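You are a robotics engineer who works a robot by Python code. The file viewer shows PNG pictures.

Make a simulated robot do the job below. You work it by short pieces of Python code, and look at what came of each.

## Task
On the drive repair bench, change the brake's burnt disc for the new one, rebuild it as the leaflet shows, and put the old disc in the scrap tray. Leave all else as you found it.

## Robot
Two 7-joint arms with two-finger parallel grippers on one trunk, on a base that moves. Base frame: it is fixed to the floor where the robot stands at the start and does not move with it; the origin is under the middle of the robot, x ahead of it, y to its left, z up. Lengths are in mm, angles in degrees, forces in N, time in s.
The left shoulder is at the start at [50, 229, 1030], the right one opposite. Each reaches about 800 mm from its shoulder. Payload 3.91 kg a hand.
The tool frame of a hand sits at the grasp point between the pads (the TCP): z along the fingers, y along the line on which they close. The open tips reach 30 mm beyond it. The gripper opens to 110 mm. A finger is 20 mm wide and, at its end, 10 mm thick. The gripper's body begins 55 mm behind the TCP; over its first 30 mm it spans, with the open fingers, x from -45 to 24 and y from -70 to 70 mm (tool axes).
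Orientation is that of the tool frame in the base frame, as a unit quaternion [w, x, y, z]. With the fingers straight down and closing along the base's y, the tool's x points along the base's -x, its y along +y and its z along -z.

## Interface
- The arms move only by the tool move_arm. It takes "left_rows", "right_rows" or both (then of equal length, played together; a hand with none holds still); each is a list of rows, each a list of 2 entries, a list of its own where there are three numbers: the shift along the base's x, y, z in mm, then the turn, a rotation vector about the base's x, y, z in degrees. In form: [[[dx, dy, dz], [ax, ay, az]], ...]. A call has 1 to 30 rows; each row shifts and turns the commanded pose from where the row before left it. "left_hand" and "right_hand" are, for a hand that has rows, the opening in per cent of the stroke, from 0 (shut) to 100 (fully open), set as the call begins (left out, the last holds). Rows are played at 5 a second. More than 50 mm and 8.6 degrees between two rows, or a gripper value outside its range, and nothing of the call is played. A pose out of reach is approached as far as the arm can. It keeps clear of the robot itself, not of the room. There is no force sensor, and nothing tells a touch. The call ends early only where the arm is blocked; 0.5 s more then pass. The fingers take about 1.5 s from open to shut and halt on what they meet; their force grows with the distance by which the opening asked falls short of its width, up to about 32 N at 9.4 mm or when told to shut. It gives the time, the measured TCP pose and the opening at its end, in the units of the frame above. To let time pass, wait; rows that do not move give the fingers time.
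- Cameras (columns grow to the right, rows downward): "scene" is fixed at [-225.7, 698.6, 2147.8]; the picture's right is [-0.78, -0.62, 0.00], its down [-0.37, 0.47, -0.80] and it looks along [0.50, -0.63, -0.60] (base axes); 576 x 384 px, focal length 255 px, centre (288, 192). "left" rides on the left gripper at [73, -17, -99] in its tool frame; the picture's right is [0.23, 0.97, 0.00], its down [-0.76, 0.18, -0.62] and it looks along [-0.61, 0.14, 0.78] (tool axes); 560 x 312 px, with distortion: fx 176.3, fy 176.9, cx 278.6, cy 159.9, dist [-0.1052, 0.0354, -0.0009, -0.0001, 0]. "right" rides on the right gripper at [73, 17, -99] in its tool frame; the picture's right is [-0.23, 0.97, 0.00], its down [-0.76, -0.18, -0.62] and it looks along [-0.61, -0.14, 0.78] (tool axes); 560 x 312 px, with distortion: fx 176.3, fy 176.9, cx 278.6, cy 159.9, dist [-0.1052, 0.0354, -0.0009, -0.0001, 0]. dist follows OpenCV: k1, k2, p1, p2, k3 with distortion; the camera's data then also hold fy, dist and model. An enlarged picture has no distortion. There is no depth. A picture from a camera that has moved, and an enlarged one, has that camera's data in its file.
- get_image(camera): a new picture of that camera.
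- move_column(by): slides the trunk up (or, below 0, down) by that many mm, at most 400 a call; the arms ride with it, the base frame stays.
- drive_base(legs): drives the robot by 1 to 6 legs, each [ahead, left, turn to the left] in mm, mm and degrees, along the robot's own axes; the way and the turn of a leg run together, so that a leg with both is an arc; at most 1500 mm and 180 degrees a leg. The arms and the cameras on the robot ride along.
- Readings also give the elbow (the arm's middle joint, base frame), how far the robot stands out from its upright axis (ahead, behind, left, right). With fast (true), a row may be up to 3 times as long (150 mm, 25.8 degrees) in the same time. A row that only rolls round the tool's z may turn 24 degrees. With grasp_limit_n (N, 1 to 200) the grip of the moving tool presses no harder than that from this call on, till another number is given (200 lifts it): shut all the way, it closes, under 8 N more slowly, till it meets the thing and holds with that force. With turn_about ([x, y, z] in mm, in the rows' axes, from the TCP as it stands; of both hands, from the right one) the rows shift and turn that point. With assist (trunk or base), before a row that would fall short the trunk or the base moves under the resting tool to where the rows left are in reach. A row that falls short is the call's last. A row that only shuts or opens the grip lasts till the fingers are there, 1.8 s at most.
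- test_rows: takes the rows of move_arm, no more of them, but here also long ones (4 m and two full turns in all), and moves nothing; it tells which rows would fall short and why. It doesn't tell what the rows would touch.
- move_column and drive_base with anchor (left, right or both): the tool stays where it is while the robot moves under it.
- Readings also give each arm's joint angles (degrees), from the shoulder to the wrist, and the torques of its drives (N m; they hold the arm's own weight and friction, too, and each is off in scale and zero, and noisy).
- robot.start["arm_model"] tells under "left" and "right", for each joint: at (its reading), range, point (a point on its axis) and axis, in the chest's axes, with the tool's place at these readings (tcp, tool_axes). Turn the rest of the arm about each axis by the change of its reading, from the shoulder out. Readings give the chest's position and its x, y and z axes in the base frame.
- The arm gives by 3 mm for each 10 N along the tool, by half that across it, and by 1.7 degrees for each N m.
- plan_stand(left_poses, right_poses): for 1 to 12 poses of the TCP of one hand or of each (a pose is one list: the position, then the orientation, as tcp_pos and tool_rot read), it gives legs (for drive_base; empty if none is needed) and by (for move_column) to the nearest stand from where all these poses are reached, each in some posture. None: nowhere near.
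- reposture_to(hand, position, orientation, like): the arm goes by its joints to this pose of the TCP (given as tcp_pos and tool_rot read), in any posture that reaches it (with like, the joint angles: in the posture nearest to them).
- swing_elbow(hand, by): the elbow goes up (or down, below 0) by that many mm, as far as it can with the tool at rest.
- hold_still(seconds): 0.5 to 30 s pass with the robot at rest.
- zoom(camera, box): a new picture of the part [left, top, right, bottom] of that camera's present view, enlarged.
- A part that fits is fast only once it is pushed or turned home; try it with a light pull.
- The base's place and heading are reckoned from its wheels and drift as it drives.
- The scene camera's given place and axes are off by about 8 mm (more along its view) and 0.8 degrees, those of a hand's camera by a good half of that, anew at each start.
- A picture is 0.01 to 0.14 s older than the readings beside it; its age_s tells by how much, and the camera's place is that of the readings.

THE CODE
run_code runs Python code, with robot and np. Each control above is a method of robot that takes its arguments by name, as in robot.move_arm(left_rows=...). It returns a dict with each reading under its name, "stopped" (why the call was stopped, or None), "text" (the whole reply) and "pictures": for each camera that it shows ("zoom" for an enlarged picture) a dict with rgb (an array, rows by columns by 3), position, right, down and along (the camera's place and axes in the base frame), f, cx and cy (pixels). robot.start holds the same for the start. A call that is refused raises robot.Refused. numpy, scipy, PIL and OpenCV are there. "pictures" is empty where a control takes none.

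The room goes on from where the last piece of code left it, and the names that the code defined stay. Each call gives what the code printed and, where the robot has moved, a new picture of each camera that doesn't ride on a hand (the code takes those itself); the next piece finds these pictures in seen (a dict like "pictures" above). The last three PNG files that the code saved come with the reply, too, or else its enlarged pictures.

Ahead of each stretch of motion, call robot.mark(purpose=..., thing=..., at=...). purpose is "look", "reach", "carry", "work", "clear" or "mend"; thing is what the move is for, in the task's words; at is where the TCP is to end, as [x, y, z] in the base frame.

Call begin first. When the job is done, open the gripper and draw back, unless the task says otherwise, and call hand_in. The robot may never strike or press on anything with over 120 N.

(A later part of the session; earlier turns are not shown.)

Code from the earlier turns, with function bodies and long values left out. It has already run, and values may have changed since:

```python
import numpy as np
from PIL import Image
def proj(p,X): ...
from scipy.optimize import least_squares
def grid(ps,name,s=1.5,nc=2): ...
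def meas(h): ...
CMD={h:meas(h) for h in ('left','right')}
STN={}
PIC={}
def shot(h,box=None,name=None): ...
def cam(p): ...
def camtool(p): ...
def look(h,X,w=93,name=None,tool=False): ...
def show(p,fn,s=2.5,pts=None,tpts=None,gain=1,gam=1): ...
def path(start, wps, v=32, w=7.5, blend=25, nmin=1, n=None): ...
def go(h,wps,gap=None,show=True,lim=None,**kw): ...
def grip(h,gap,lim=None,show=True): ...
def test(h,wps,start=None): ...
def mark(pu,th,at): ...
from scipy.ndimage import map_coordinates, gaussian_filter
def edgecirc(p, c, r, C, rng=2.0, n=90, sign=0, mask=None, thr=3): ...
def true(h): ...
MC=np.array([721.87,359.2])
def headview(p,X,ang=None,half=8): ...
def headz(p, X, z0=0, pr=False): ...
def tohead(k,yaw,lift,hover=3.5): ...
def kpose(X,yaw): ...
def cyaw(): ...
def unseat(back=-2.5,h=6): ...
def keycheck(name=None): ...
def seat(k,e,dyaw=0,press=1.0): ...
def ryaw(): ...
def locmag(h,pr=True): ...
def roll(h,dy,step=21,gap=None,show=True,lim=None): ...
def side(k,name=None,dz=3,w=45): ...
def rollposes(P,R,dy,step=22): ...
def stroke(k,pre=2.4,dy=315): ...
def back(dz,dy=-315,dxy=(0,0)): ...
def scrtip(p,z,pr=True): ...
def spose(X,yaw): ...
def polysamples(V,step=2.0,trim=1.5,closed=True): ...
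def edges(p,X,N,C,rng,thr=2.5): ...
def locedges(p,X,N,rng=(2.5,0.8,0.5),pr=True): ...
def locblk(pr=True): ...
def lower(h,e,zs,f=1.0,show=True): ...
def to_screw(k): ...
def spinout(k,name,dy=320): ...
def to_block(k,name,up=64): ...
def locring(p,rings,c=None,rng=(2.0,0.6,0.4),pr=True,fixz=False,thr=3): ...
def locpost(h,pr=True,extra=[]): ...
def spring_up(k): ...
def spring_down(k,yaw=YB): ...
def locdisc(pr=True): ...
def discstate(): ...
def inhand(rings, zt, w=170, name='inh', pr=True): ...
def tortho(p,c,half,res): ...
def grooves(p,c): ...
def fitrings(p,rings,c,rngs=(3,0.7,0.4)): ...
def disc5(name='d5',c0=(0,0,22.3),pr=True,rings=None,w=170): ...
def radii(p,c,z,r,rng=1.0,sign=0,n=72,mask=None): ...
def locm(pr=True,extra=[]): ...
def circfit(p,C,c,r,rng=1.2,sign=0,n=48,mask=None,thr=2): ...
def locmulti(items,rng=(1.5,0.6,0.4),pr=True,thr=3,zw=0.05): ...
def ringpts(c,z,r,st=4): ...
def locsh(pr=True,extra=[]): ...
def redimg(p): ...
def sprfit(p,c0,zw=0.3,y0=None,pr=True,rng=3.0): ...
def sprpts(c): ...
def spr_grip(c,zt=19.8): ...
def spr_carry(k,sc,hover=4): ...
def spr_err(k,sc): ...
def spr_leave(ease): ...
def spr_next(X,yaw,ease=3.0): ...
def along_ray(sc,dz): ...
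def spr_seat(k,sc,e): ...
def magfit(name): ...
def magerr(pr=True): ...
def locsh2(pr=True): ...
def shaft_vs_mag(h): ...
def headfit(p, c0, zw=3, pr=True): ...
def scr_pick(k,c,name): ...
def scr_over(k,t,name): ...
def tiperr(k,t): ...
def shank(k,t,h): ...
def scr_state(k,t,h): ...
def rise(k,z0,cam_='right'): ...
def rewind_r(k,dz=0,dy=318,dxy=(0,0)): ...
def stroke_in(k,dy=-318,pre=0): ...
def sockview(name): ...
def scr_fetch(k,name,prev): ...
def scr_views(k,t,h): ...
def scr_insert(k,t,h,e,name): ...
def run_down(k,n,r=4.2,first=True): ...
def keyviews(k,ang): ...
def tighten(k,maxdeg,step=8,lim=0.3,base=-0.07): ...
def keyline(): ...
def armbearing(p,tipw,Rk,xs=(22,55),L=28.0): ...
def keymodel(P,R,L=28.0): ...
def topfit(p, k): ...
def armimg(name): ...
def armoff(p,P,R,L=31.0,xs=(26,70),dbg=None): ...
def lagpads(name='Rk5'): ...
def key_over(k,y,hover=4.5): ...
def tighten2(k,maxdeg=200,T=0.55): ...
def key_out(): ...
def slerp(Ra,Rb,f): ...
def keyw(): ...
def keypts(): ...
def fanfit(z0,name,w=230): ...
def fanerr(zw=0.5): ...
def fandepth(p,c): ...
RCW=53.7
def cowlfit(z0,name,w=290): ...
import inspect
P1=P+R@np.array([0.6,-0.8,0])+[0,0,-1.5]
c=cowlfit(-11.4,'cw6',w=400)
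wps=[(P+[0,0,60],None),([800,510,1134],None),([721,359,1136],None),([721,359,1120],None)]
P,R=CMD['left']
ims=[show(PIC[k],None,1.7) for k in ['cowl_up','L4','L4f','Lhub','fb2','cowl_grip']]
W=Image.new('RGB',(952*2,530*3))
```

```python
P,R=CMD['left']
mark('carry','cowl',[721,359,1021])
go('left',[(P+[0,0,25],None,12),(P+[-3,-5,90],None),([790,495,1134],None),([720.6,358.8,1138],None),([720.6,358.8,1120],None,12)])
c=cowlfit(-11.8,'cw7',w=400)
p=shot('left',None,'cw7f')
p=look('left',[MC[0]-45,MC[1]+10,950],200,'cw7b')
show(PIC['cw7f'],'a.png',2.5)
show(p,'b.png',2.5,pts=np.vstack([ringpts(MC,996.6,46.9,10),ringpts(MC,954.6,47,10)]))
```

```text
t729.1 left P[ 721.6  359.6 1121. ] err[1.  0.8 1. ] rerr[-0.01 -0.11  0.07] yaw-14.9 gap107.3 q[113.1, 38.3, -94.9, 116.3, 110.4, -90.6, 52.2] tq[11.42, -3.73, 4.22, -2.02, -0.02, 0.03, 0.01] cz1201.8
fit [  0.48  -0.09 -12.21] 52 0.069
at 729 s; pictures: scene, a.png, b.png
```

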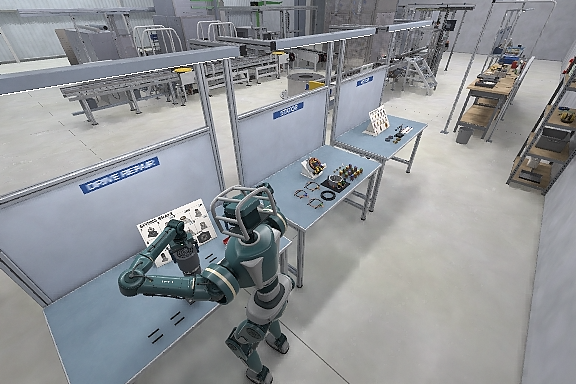

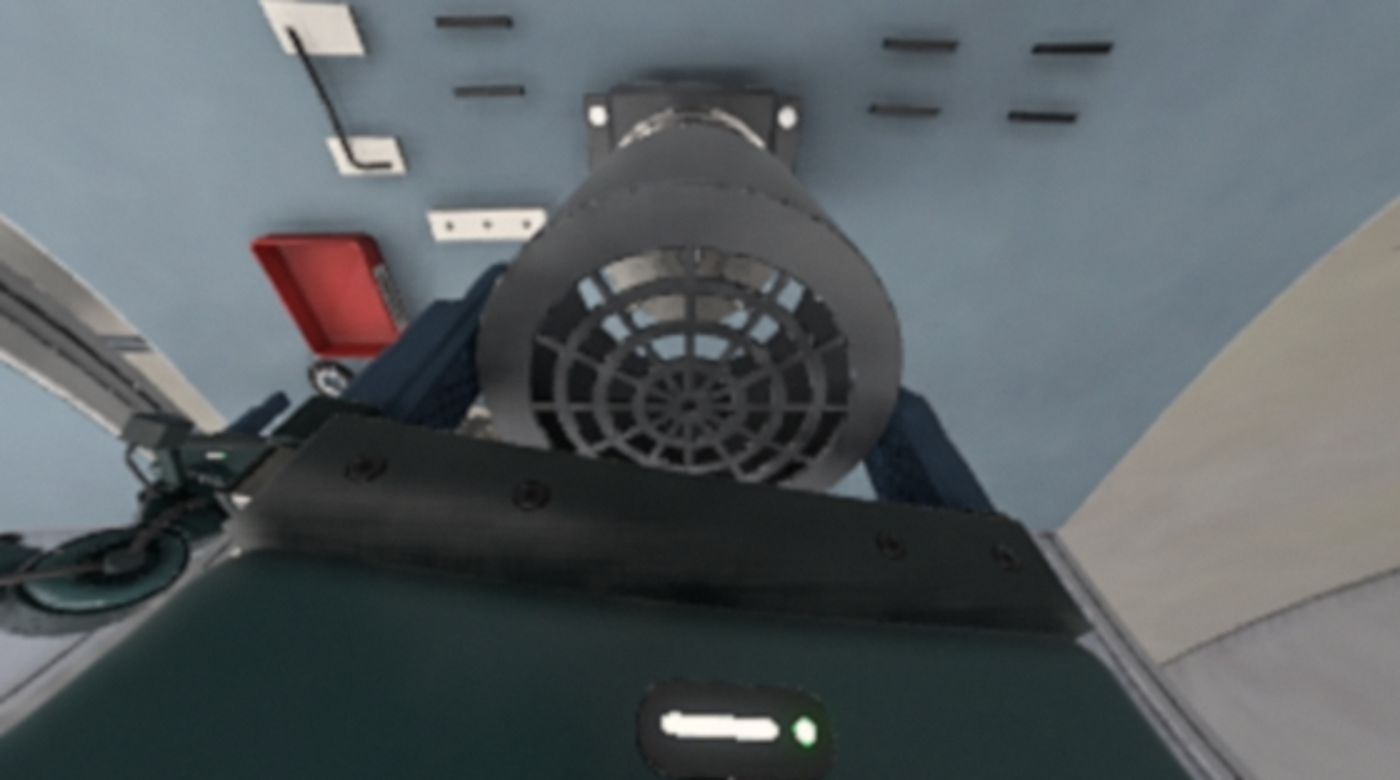

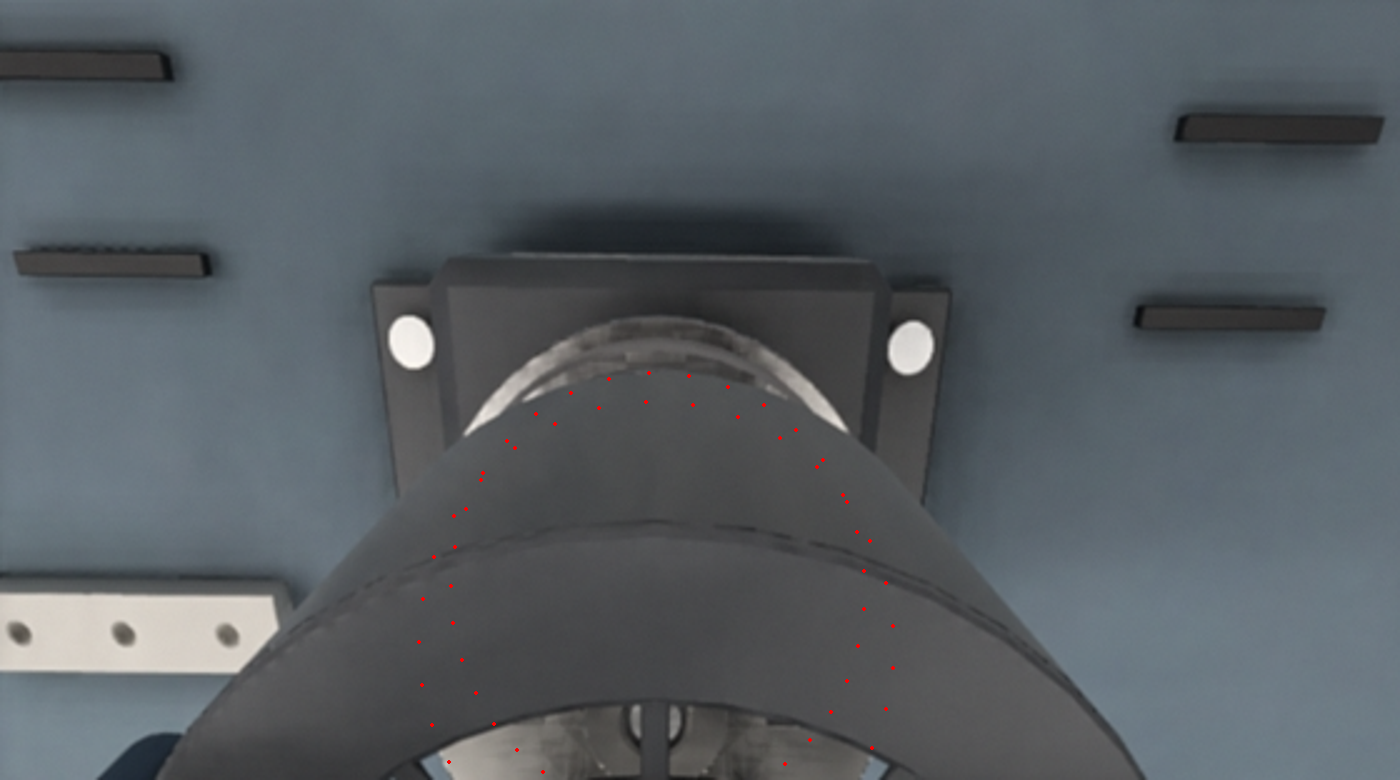

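```python
p=look('left',[MC[0]-45,MC[1]+10,945],93,'cw7c')
show(p,'a.png',2.5,tpts=ringpts([0,0],84.7,RCW,5),gam=0.8)
show(PIC['cw6'],'b.png',2.5,tpts=ringpts([0,0],84.7,RCW,10),gam=0.8)
show(PIC['Lhub'],'c.png',2.5,pts=np.vstack([ringpts(MC,954.6,47,10),ringpts(MC,936.5,54,10)]),gam=0.8)
```

```text
at 729 s; pictures: a.png, b.png, c.png
```

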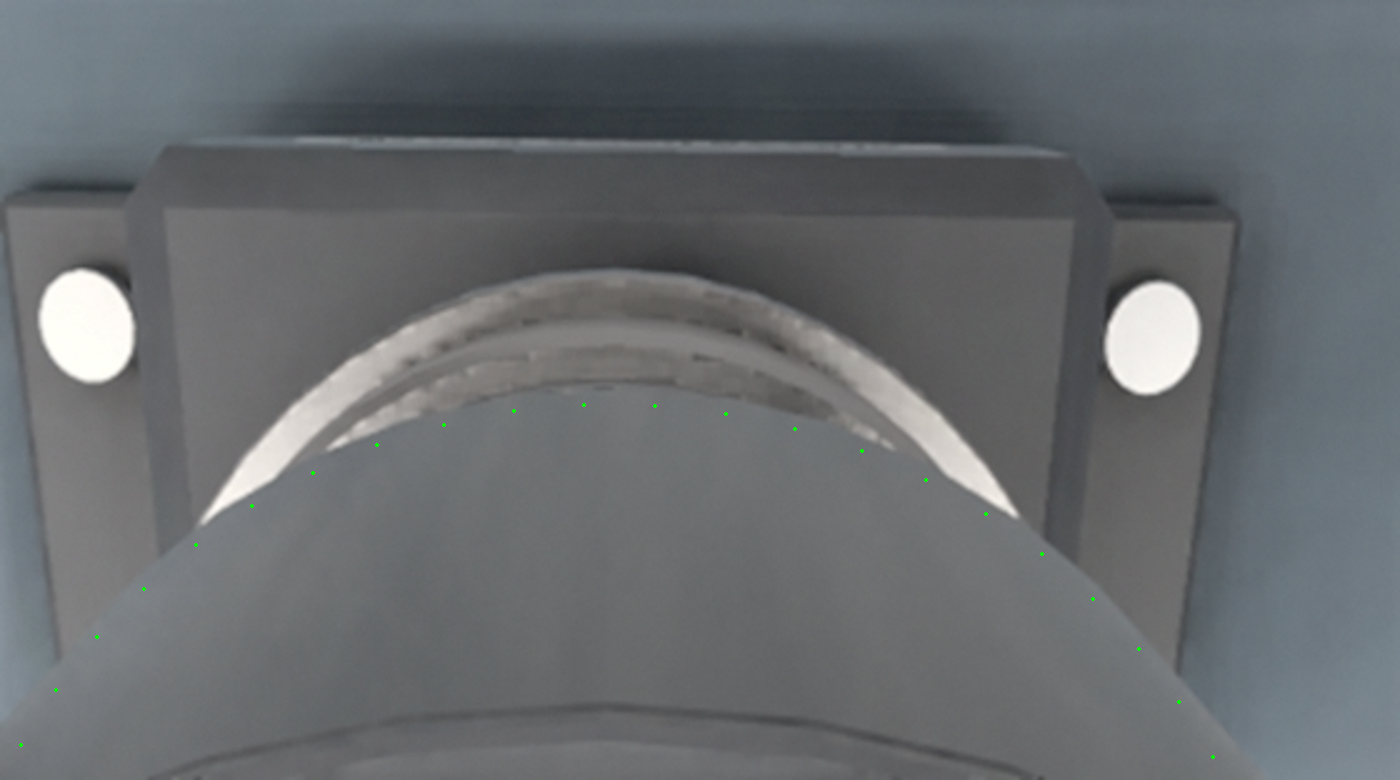

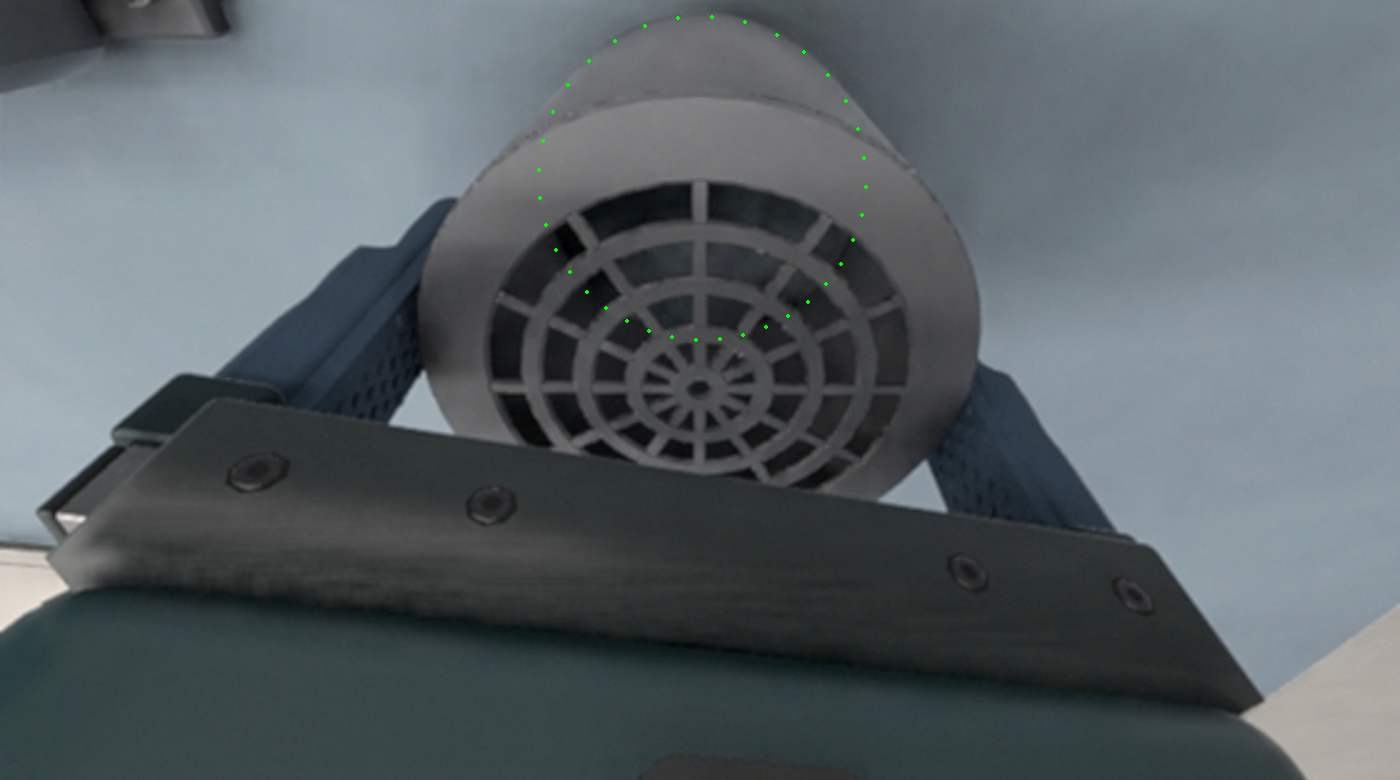

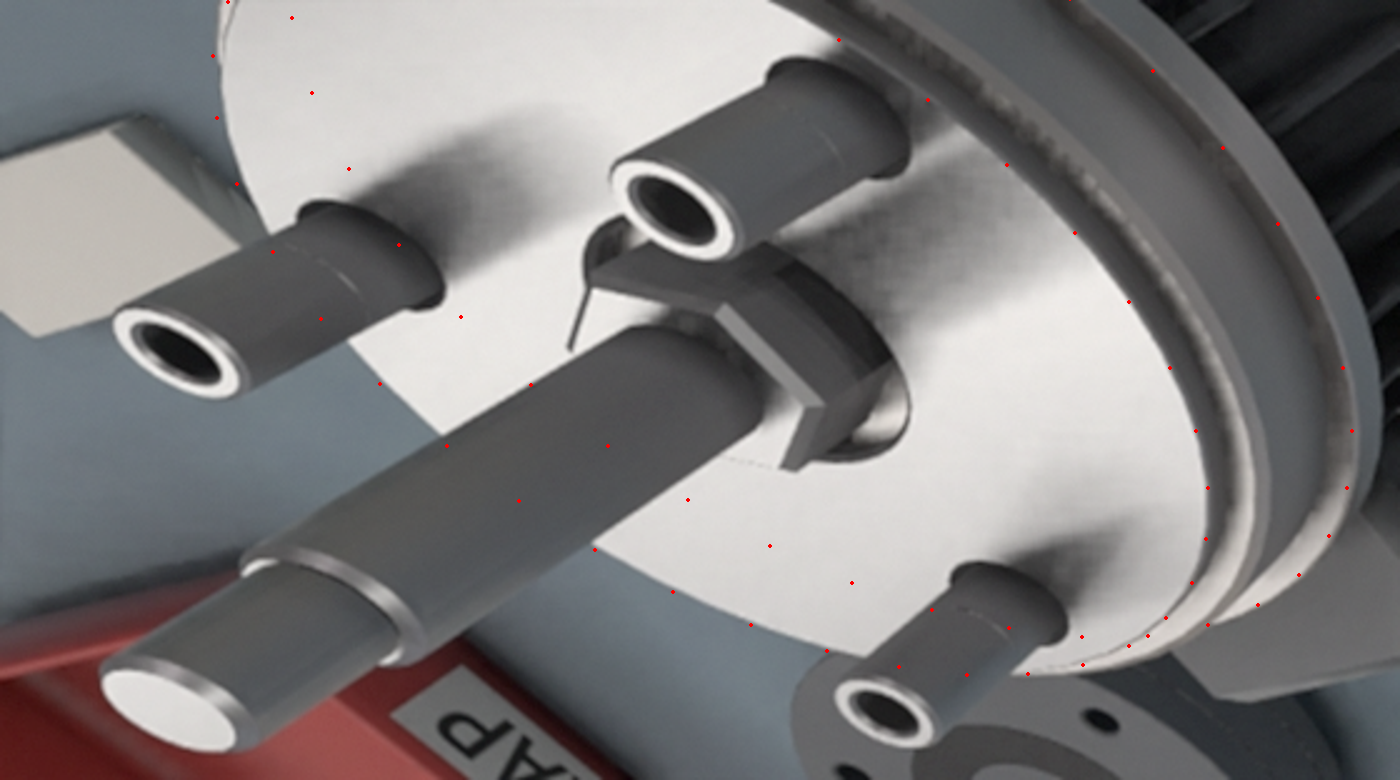

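```python
def cowlbot(p,z=84.7,rng=(2.5,0.8,0.4),amax=48):
    C=camtool(p);c=np.array([0,0,z],float)
    for rg in rng:
        E=edgecirc(p,c,RCW,C,rg,n=240,mask=lambda a:(a<amax or a>360-amax),thr=1.2)
        so=least_squares(lambda x:np.linalg.norm(E[:,:2]-x,axis=1)-RCW,c[:2],loss='cauchy',f_scale=0.1 if rg<1 else 0.3);c[:2]=so.x
    print('bottom',c,len(E),np.median(np.abs(so.fun)).round(3));return c
cowlbot(PIC['cw6']);cowlbot(PIC['cw7']);cowlbot(PIC['cw7b']);cowlbot(PIC['cw7c'])
# radial profiles of the flange in well localised pictures
from scipy.signal import find_peaks
def prof(p,z,a0,a1,r0=47,r1=60):
    g=p['rgb'].astype(float).mean(2);C=cam(p);rr=np.arange(r0,r1,0.05);out=[]
    for a in np.radians(np.arange(a0,a1,1)):
        uv=proj(C,np.c_[MC[0]+rr*np.cos(a),MC[1]+rr*np.sin(a),np.full(len(rr),z)])-0.5
        out.append(map_coordinates(g,[uv[:,1],uv[:,0]],order=1,mode='nearest'))
    return rr,np.array(out)
for k in ['fe','Lhub','Lmg3','Lmag4','Ln2','Lam3']:
    p=PIC[k];print(k,cam(p)['position'],p['f'],'Pb' in STN[p['key']])
im=[]
W=Image.new('RGB',(1900,1060))
for i,k in enumerate(['fe','Lmg3','Ln2','Lam3']):
    W.paste(show(PIC[k],None,1.69,pts=np.vstack([ringpts(MC,936.5,55,6),ringpts(MC,949,52,6)]),gam=0.8),((i%2)*950,(i//2)*530))
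W.save('a.png')
```

```text
bottom [ 0.14  0.88 84.7 ] 39 0.038
bottom [ 0.75  0.28 84.7 ] 30 0.066
bottom [ 0.8  0.  84.7] 47 0.069
bottom [ 0.88 -0.1  84.7 ] 52 0.054
fe [ 651.18  347.14 1133.46] 483.1 True
Lhub [ 683.2   609.97 1159.2 ] 803.9 True
Lmg3 [ 684.13  611.71 1159.62] 751.5 True
Lmag4 [ 683.45  610.05 1158.79] 759.8 True
Ln2 [ 683.14  610.05 1159.24] 801.8 True
Lam3 [ 682.48  609.79 1159.26] 804.9 False
at 729 s; pictures: a.png
```

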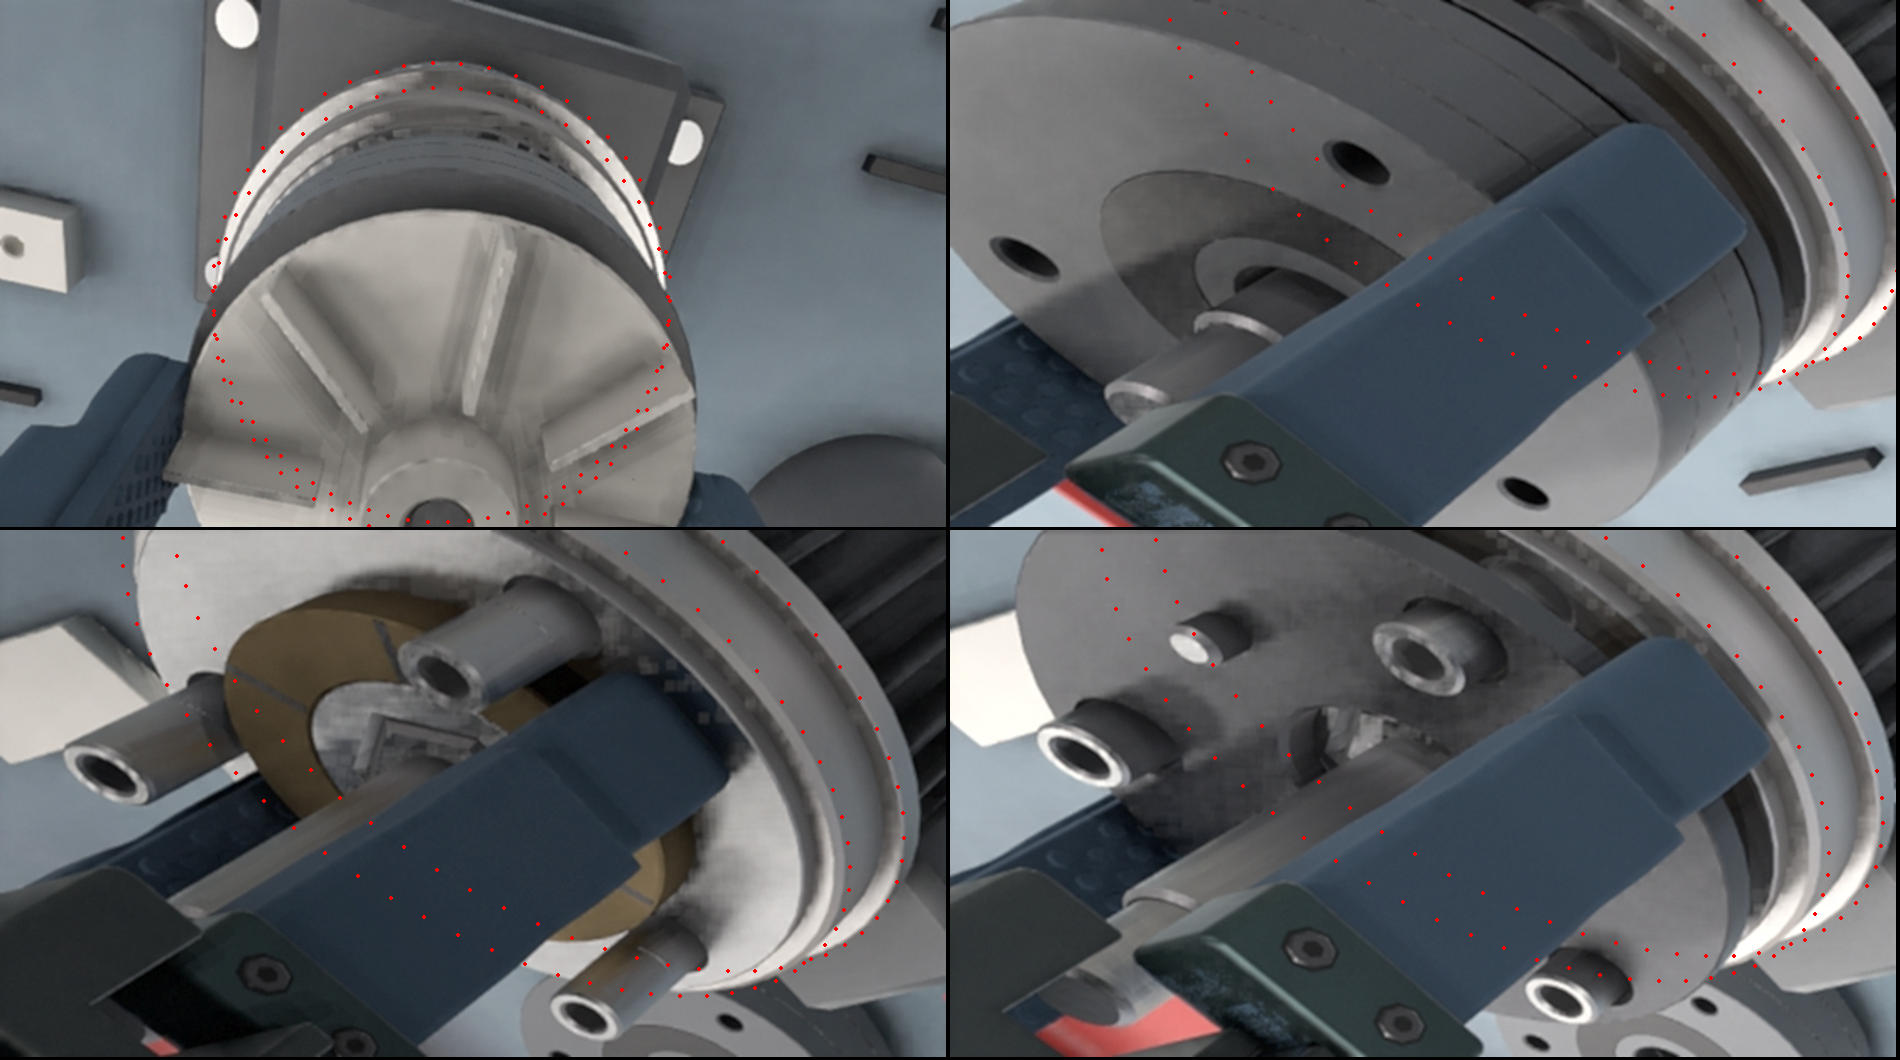

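```python
p=PIC['fe'];E=edgecirc(p,[*MC,936.5],54.8,cam(p),1.0,n=240,sign=-1,mask=lambda a:110<a<250)
a=np.degrees(np.arctan2(E[:,1]-MC[1],E[:,0]-MC[0]))%360;r=np.linalg.norm(E[:,:2]-MC,axis=1)
print(np.c_[a,r][::6].T)
RFL=np.median(r[(a>135)&(a<200)]);print(RFL)
def cowlerr(name='ce'):
    p=look('left',[MC[0]-45,MC[1]+10,940],130,name)
    Pb,Rb=locmulti([(p,[(936.5,RFL,MC,-1,lambda a:120<a<210)])],rng=(1.8,0.7,0.4),zw=1.0)
    cb=cowlbot(p);X=Pb+Rb@cb;print('cowl bottom - axis',X-[*MC,0]);return X,p
X,p=cowlerr()
show(p,'a.png',2.5,pts=ringpts(MC,936.5,RFL,5),gam=0.8)
```

```text
[[111.   171.   180.   189.   222.  ]
 [ 54.37  54.56  54.98  55.26  53.95]]
55.03254806362025
loc left true-cmd [0.93 2.33 1.41] true-read [0.41 1.07 0.02] n 18 med 0.061
bottom [ 0.84 -0.12 84.7 ] 53 0.076
cowl bottom - axis [  -0.99    2.   1036.71]
at 729 s; pictures: a.png
```

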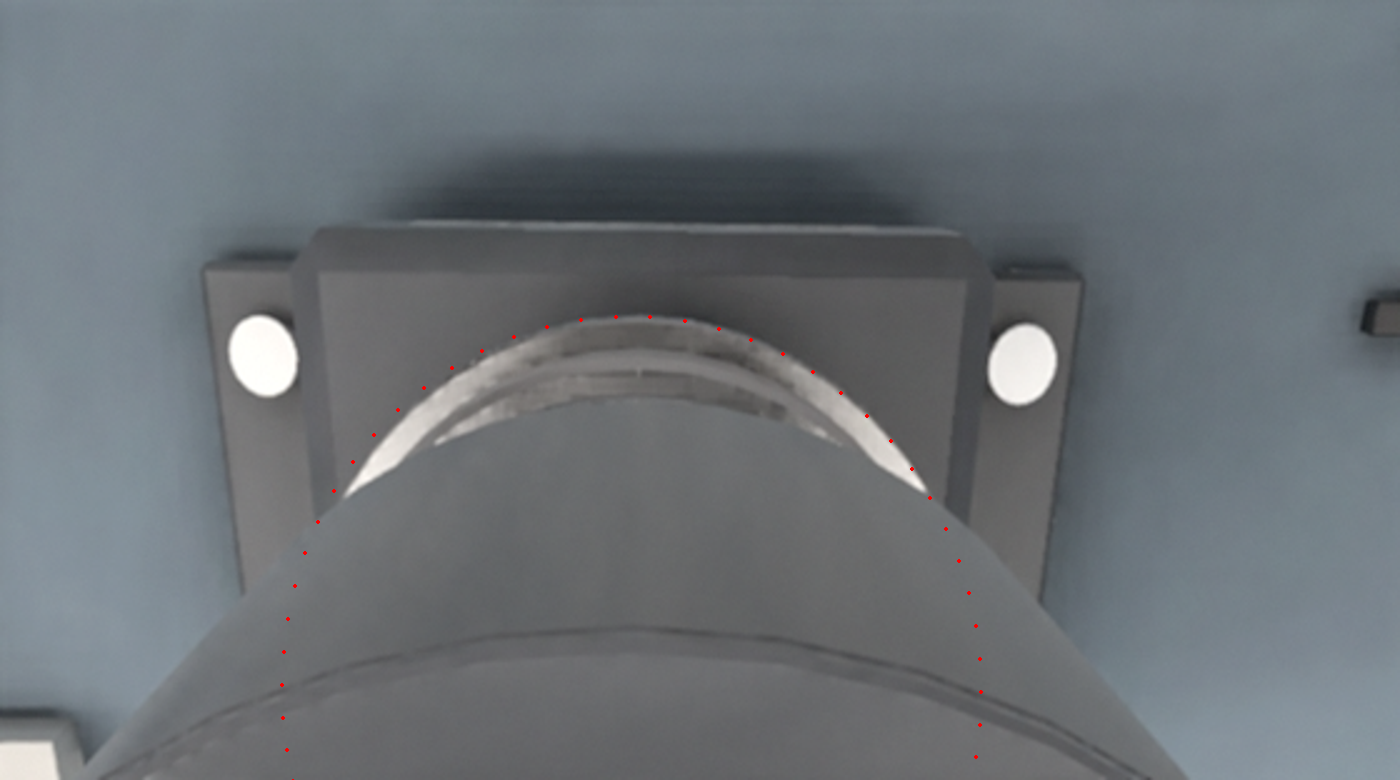

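```python
def cowlerr(name='ce',r=54.15):
    p=look('left',[MC[0]-48,MC[1]+13,940],150,name)
    Pb,Rb=locmulti([(p,[(936.5,r,MC,-1,lambda a:(118<a<147 or 183<a<212))])],rng=(1.8,0.7,0.4),zw=1.0)
    cb=cowlbot(p);X=Pb+Rb@cb;print('cowl bottom - axis',X-[*MC,0]);return X,p
X,p=cowlerr()
e=X[:2]-MC
assert np.linalg.norm(e)<2.6
P,R=CMD['left']
P1=np.r_[P[:2]-0.7*e,1100];P2=np.r_[P1[:2],1040]
go('left',[(P1,None,12),(P2,None,16)])
p=look('left',[MC[0]-48,MC[1]+13,940],150,'ce2')
cb=cowlbot(p)
show(p,'a.png',2.5,pts=ringpts(MC,936.5,54.15,5),tpts=ringpts(cb,cb[2],RCW,5),gam=0.8)
```

```text
loc left true-cmd [1.18 1.2  1.41] true-read [ 0.66 -0.05  0.03] n 13 med 0.028
bottom [ 0.8  -0.07 84.7 ] 47 0.059
cowl bottom - axis [  -0.7     0.91 1036.71]
t730.9 left P[ 722.8  359.2 1039.3] err[ 1.71  1.04 -0.7 ] rerr[-0.01 -0.11  0.07] yaw-14.9 gap107.3 q[105.4, 38.3, -101.5, 119.8, 99.4, -82.5, 54.5] tq[11.73, -2.86, 4.2, -1.0, 0.02, 0.05, -0.14] cz1201.4
bottom [ 0.83 -0.17 84.7 ] 50 0.05
at 731 s; pictures: scene, a.png
```

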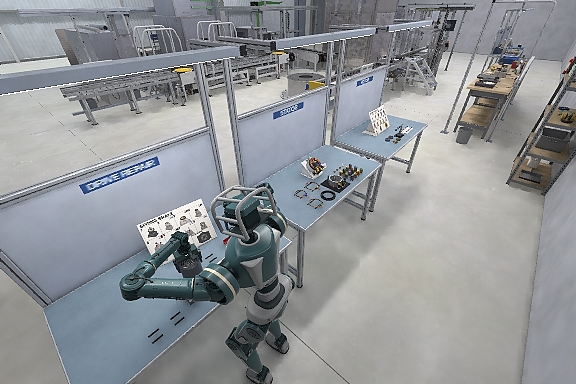

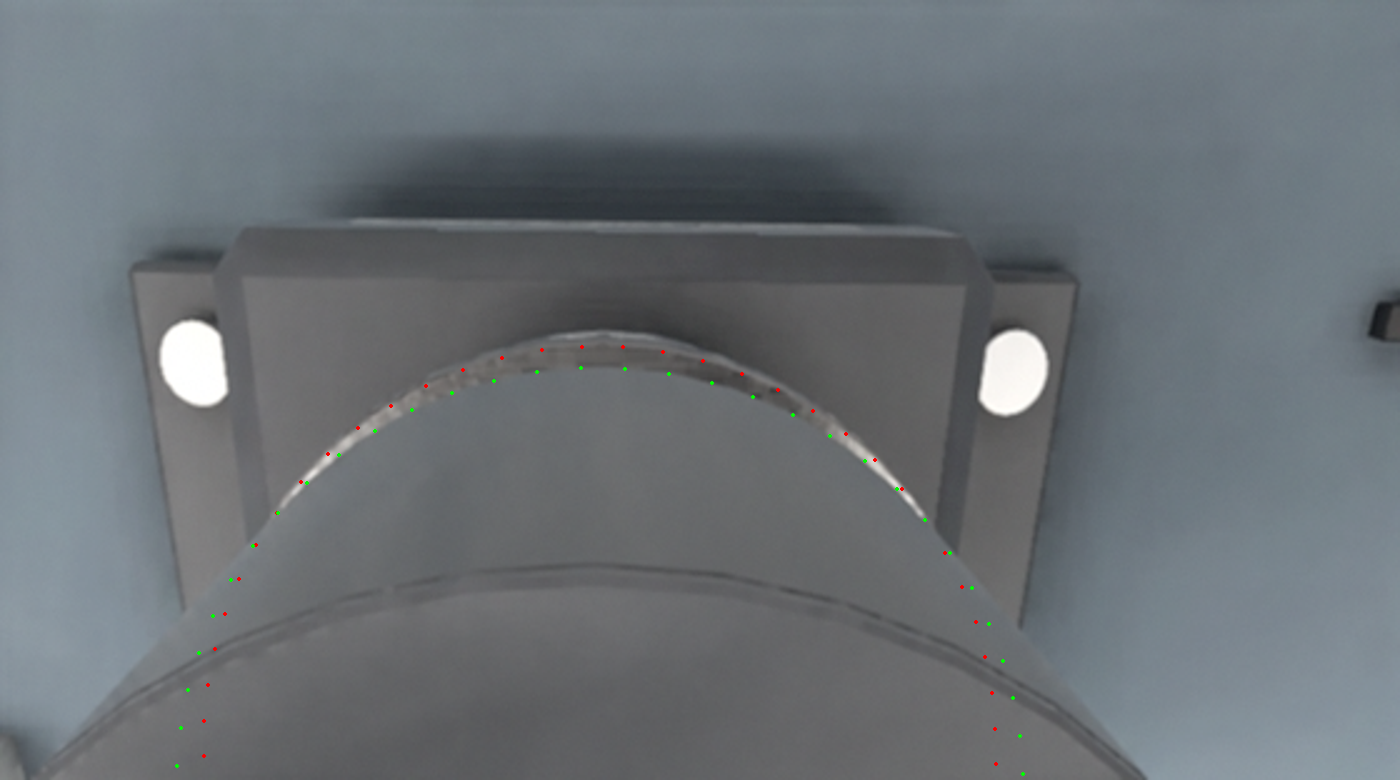

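```python
p=look('left',[MC[0]-48,MC[1]+13,940],93,'ce3')
Pb,Rb=locmulti([(p,[(936.5,54.15,MC,-1,lambda a:(120<a<142 or 188<a<210))])],rng=(1.2,0.6,0.4),zw=1.0)
cb=cowlbot(p);X=Pb+Rb@cb;print(X-[*MC,0])
show(p,'a.png',2.5,pts=ringpts(MC,936.5,54.15,5),tpts=ringpts(cb,cb[2],RCW,5),gam=0.8)
p=PIC['fe'];show(p,'b.png',2.5,pts=ringpts(MC,936.5,54.15,5),gam=0.8)
```

```text
loc left true-cmd [ 1.39  0.92 -0.56] true-read [ 0.09 -0.16 -0.01] n 10 med 0.029
bottom [ 0.85 -0.1  84.7 ] 50 0.056
[ -0.02   0.06 954.74]
at 731 s; pictures: a.png, b.png
```

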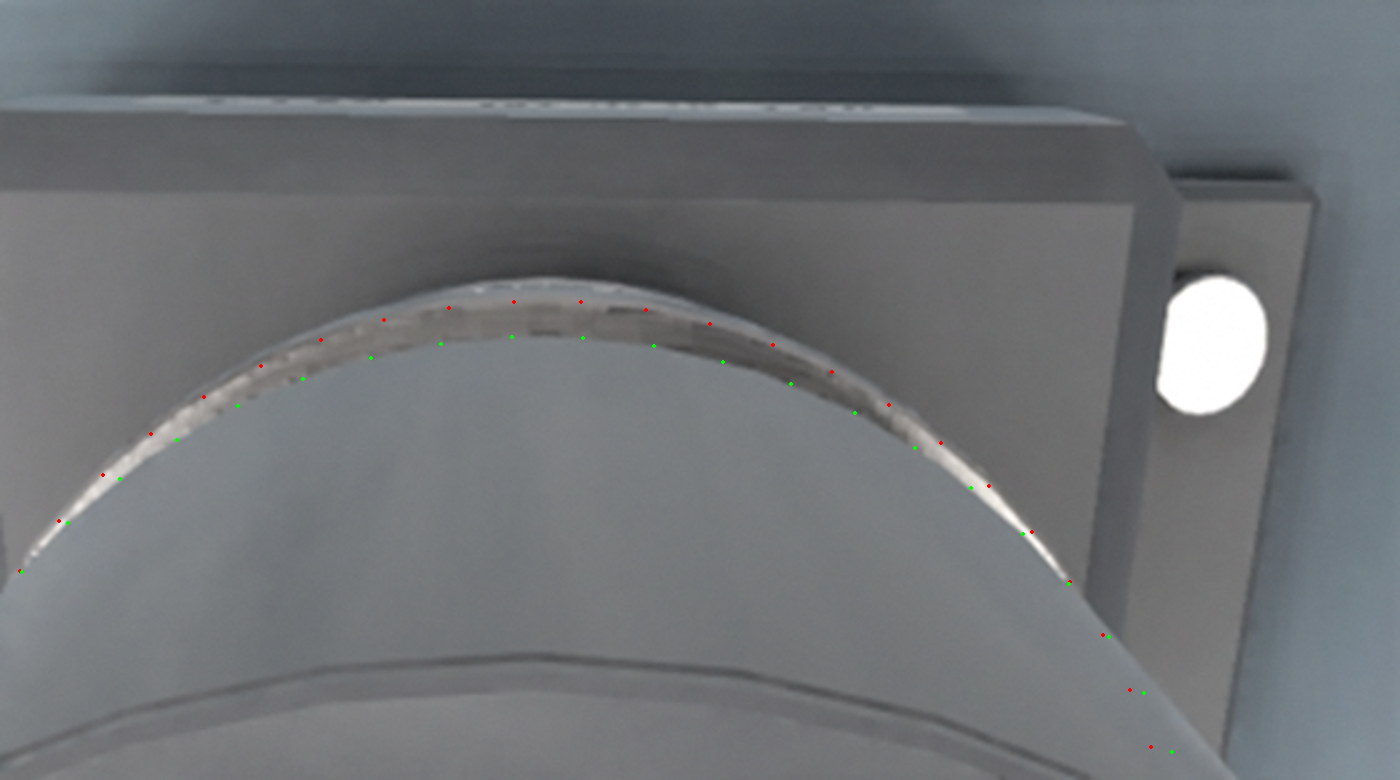

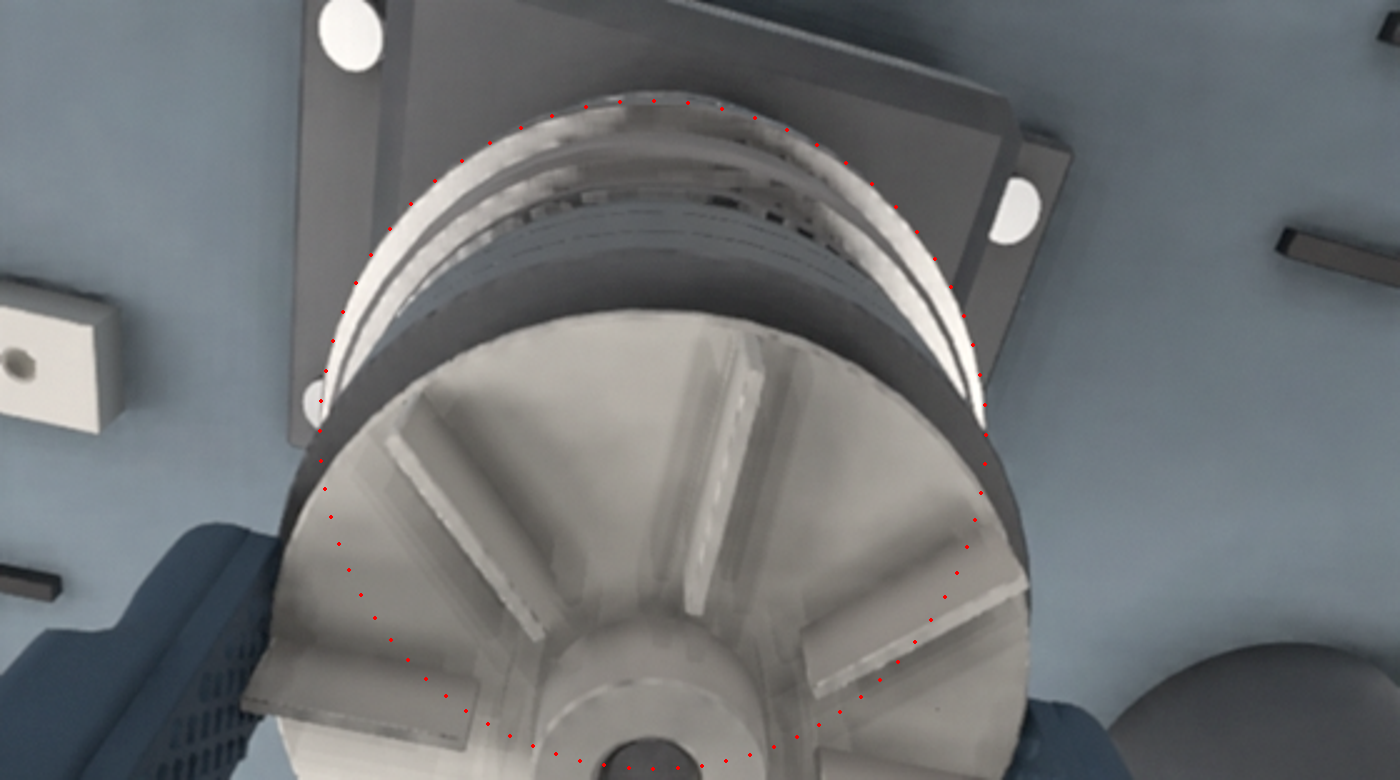

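```python
P,R=CMD['left']
mark('work','cowl',[722.5,359.1,1021])
go('left',[([P[0],P[1],1020.5],None)],v=6)
c=cowlfit(-12,'cw8',w=400)
p=look('left',[MC[0]-48,MC[1]+13,940],150,'ce4');cb=cowlbot(p)
print(true('left')[0],meas('left')[0])
show(p,'a.png',2.5,pts=ringpts(MC,936.5,54.15,5),tpts=ringpts(cb,cb[2],RCW,5),gam=0.8)
show(PIC['cw8'],'b.png',2.5)
```

```text
t732.2 left P[ 723.2  358.2 1022.4] err[2.11 0.04 1.9 ] rerr[-0.03 -0.23  0.07] yaw-14.9 gap107.3 q[103.4, 38.0, -102.7, 120.0, 96.8, -81.0, 55.2] tq[10.05, -2.89, 2.98, -1.14, 0.0, 0.14, -0.14] cz1201.5
fit [  0.58  -0.15 -12.21] 57 0.067
bottom [ 1.17  0.5  84.7 ] 40 0.06
[ 722.62  358.05 1022.72] [ 723.2  358.2 1022.4]
at 732 s; pictures: scene, a.png, b.png
```

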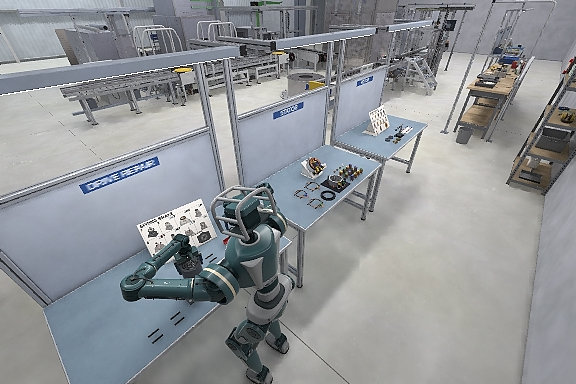

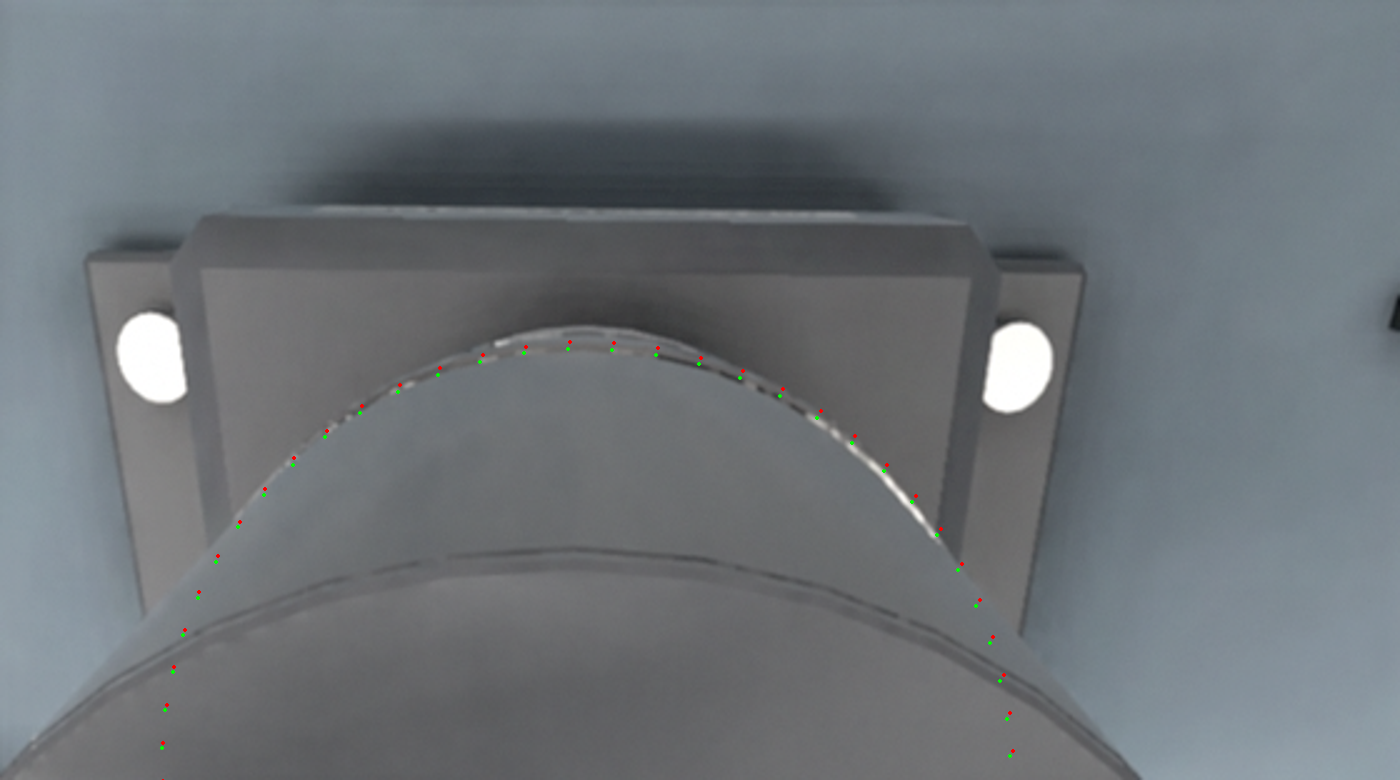

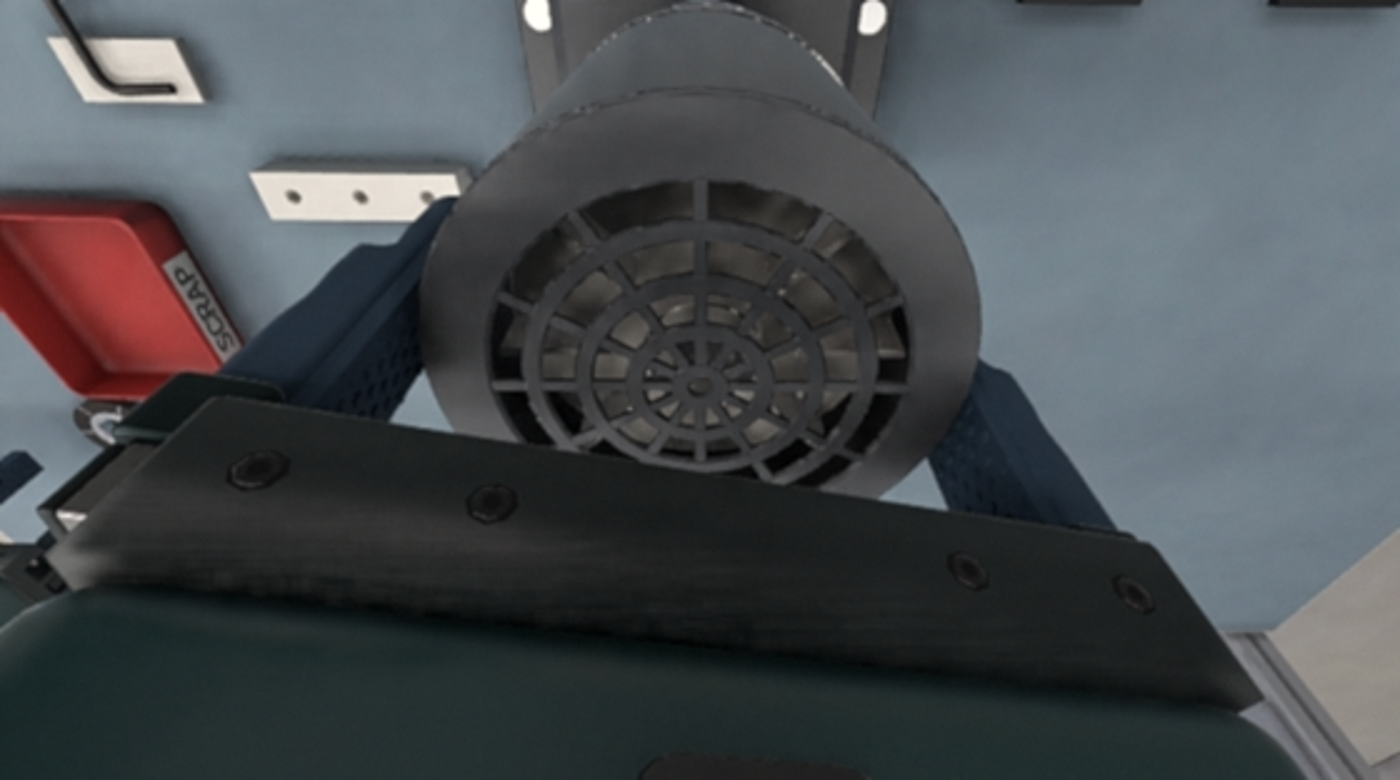

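```python
P,R=CMD['left']
go('left',[([P[0]-0.3,P[1]+0.5,1013.5],None)],v=3.5)
c=cowlfit(-12,'cw9',w=400)
p=look('left',[MC[0]-48,MC[1]+13,940],150,'ce5');cb=cowlbot(p)
print(true('left')[0],meas('left')[0])
show(p,'a.png',2.5,gam=0.8)
W=Image.new('RGB',(1900,1060))
for i,k in enumerate(['L3','L3a','L3b','L2']):
    W.paste(show(PIC[k],None,1.69,gam=0.8),((i%2)*950,(i//2)*530));print(k,PIC[k]['key'],STN[PIC[k]['key']]['P'])
W.save('b.png')
```

```text
t733.1 left P[ 722.   358.  1020.6] err[ 1.21 -0.66  7.1 ] rerr[-0.01 -0.11  0.07] yaw-14.9 gap107.3 q[103.1, 38.1, -102.7, 119.9, 96.7, -81.0, 54.9] tq[6.39, -3.3, 0.33, -0.09, -0.18, 0.22, -0.05] cz1201.7
fit [  0.64  -0.15 -12.2 ] 58 0.084
bottom [ 1.01  0.24 84.7 ] 38 0.085
[ 721.66  358.46 1021.23] [ 722.   358.  1020.6]
L3 ('left', 4) [ 722.24  359.34 1067.17]
L3a ('left', 4) [ 722.24  359.34 1067.17]
L3b ('left', 4) [ 722.24  359.34 1067.17]
L2 ('left', 3) [ 721.83  357.67 1084.65]
at 733 s; pictures: scene, a.png, b.png
```

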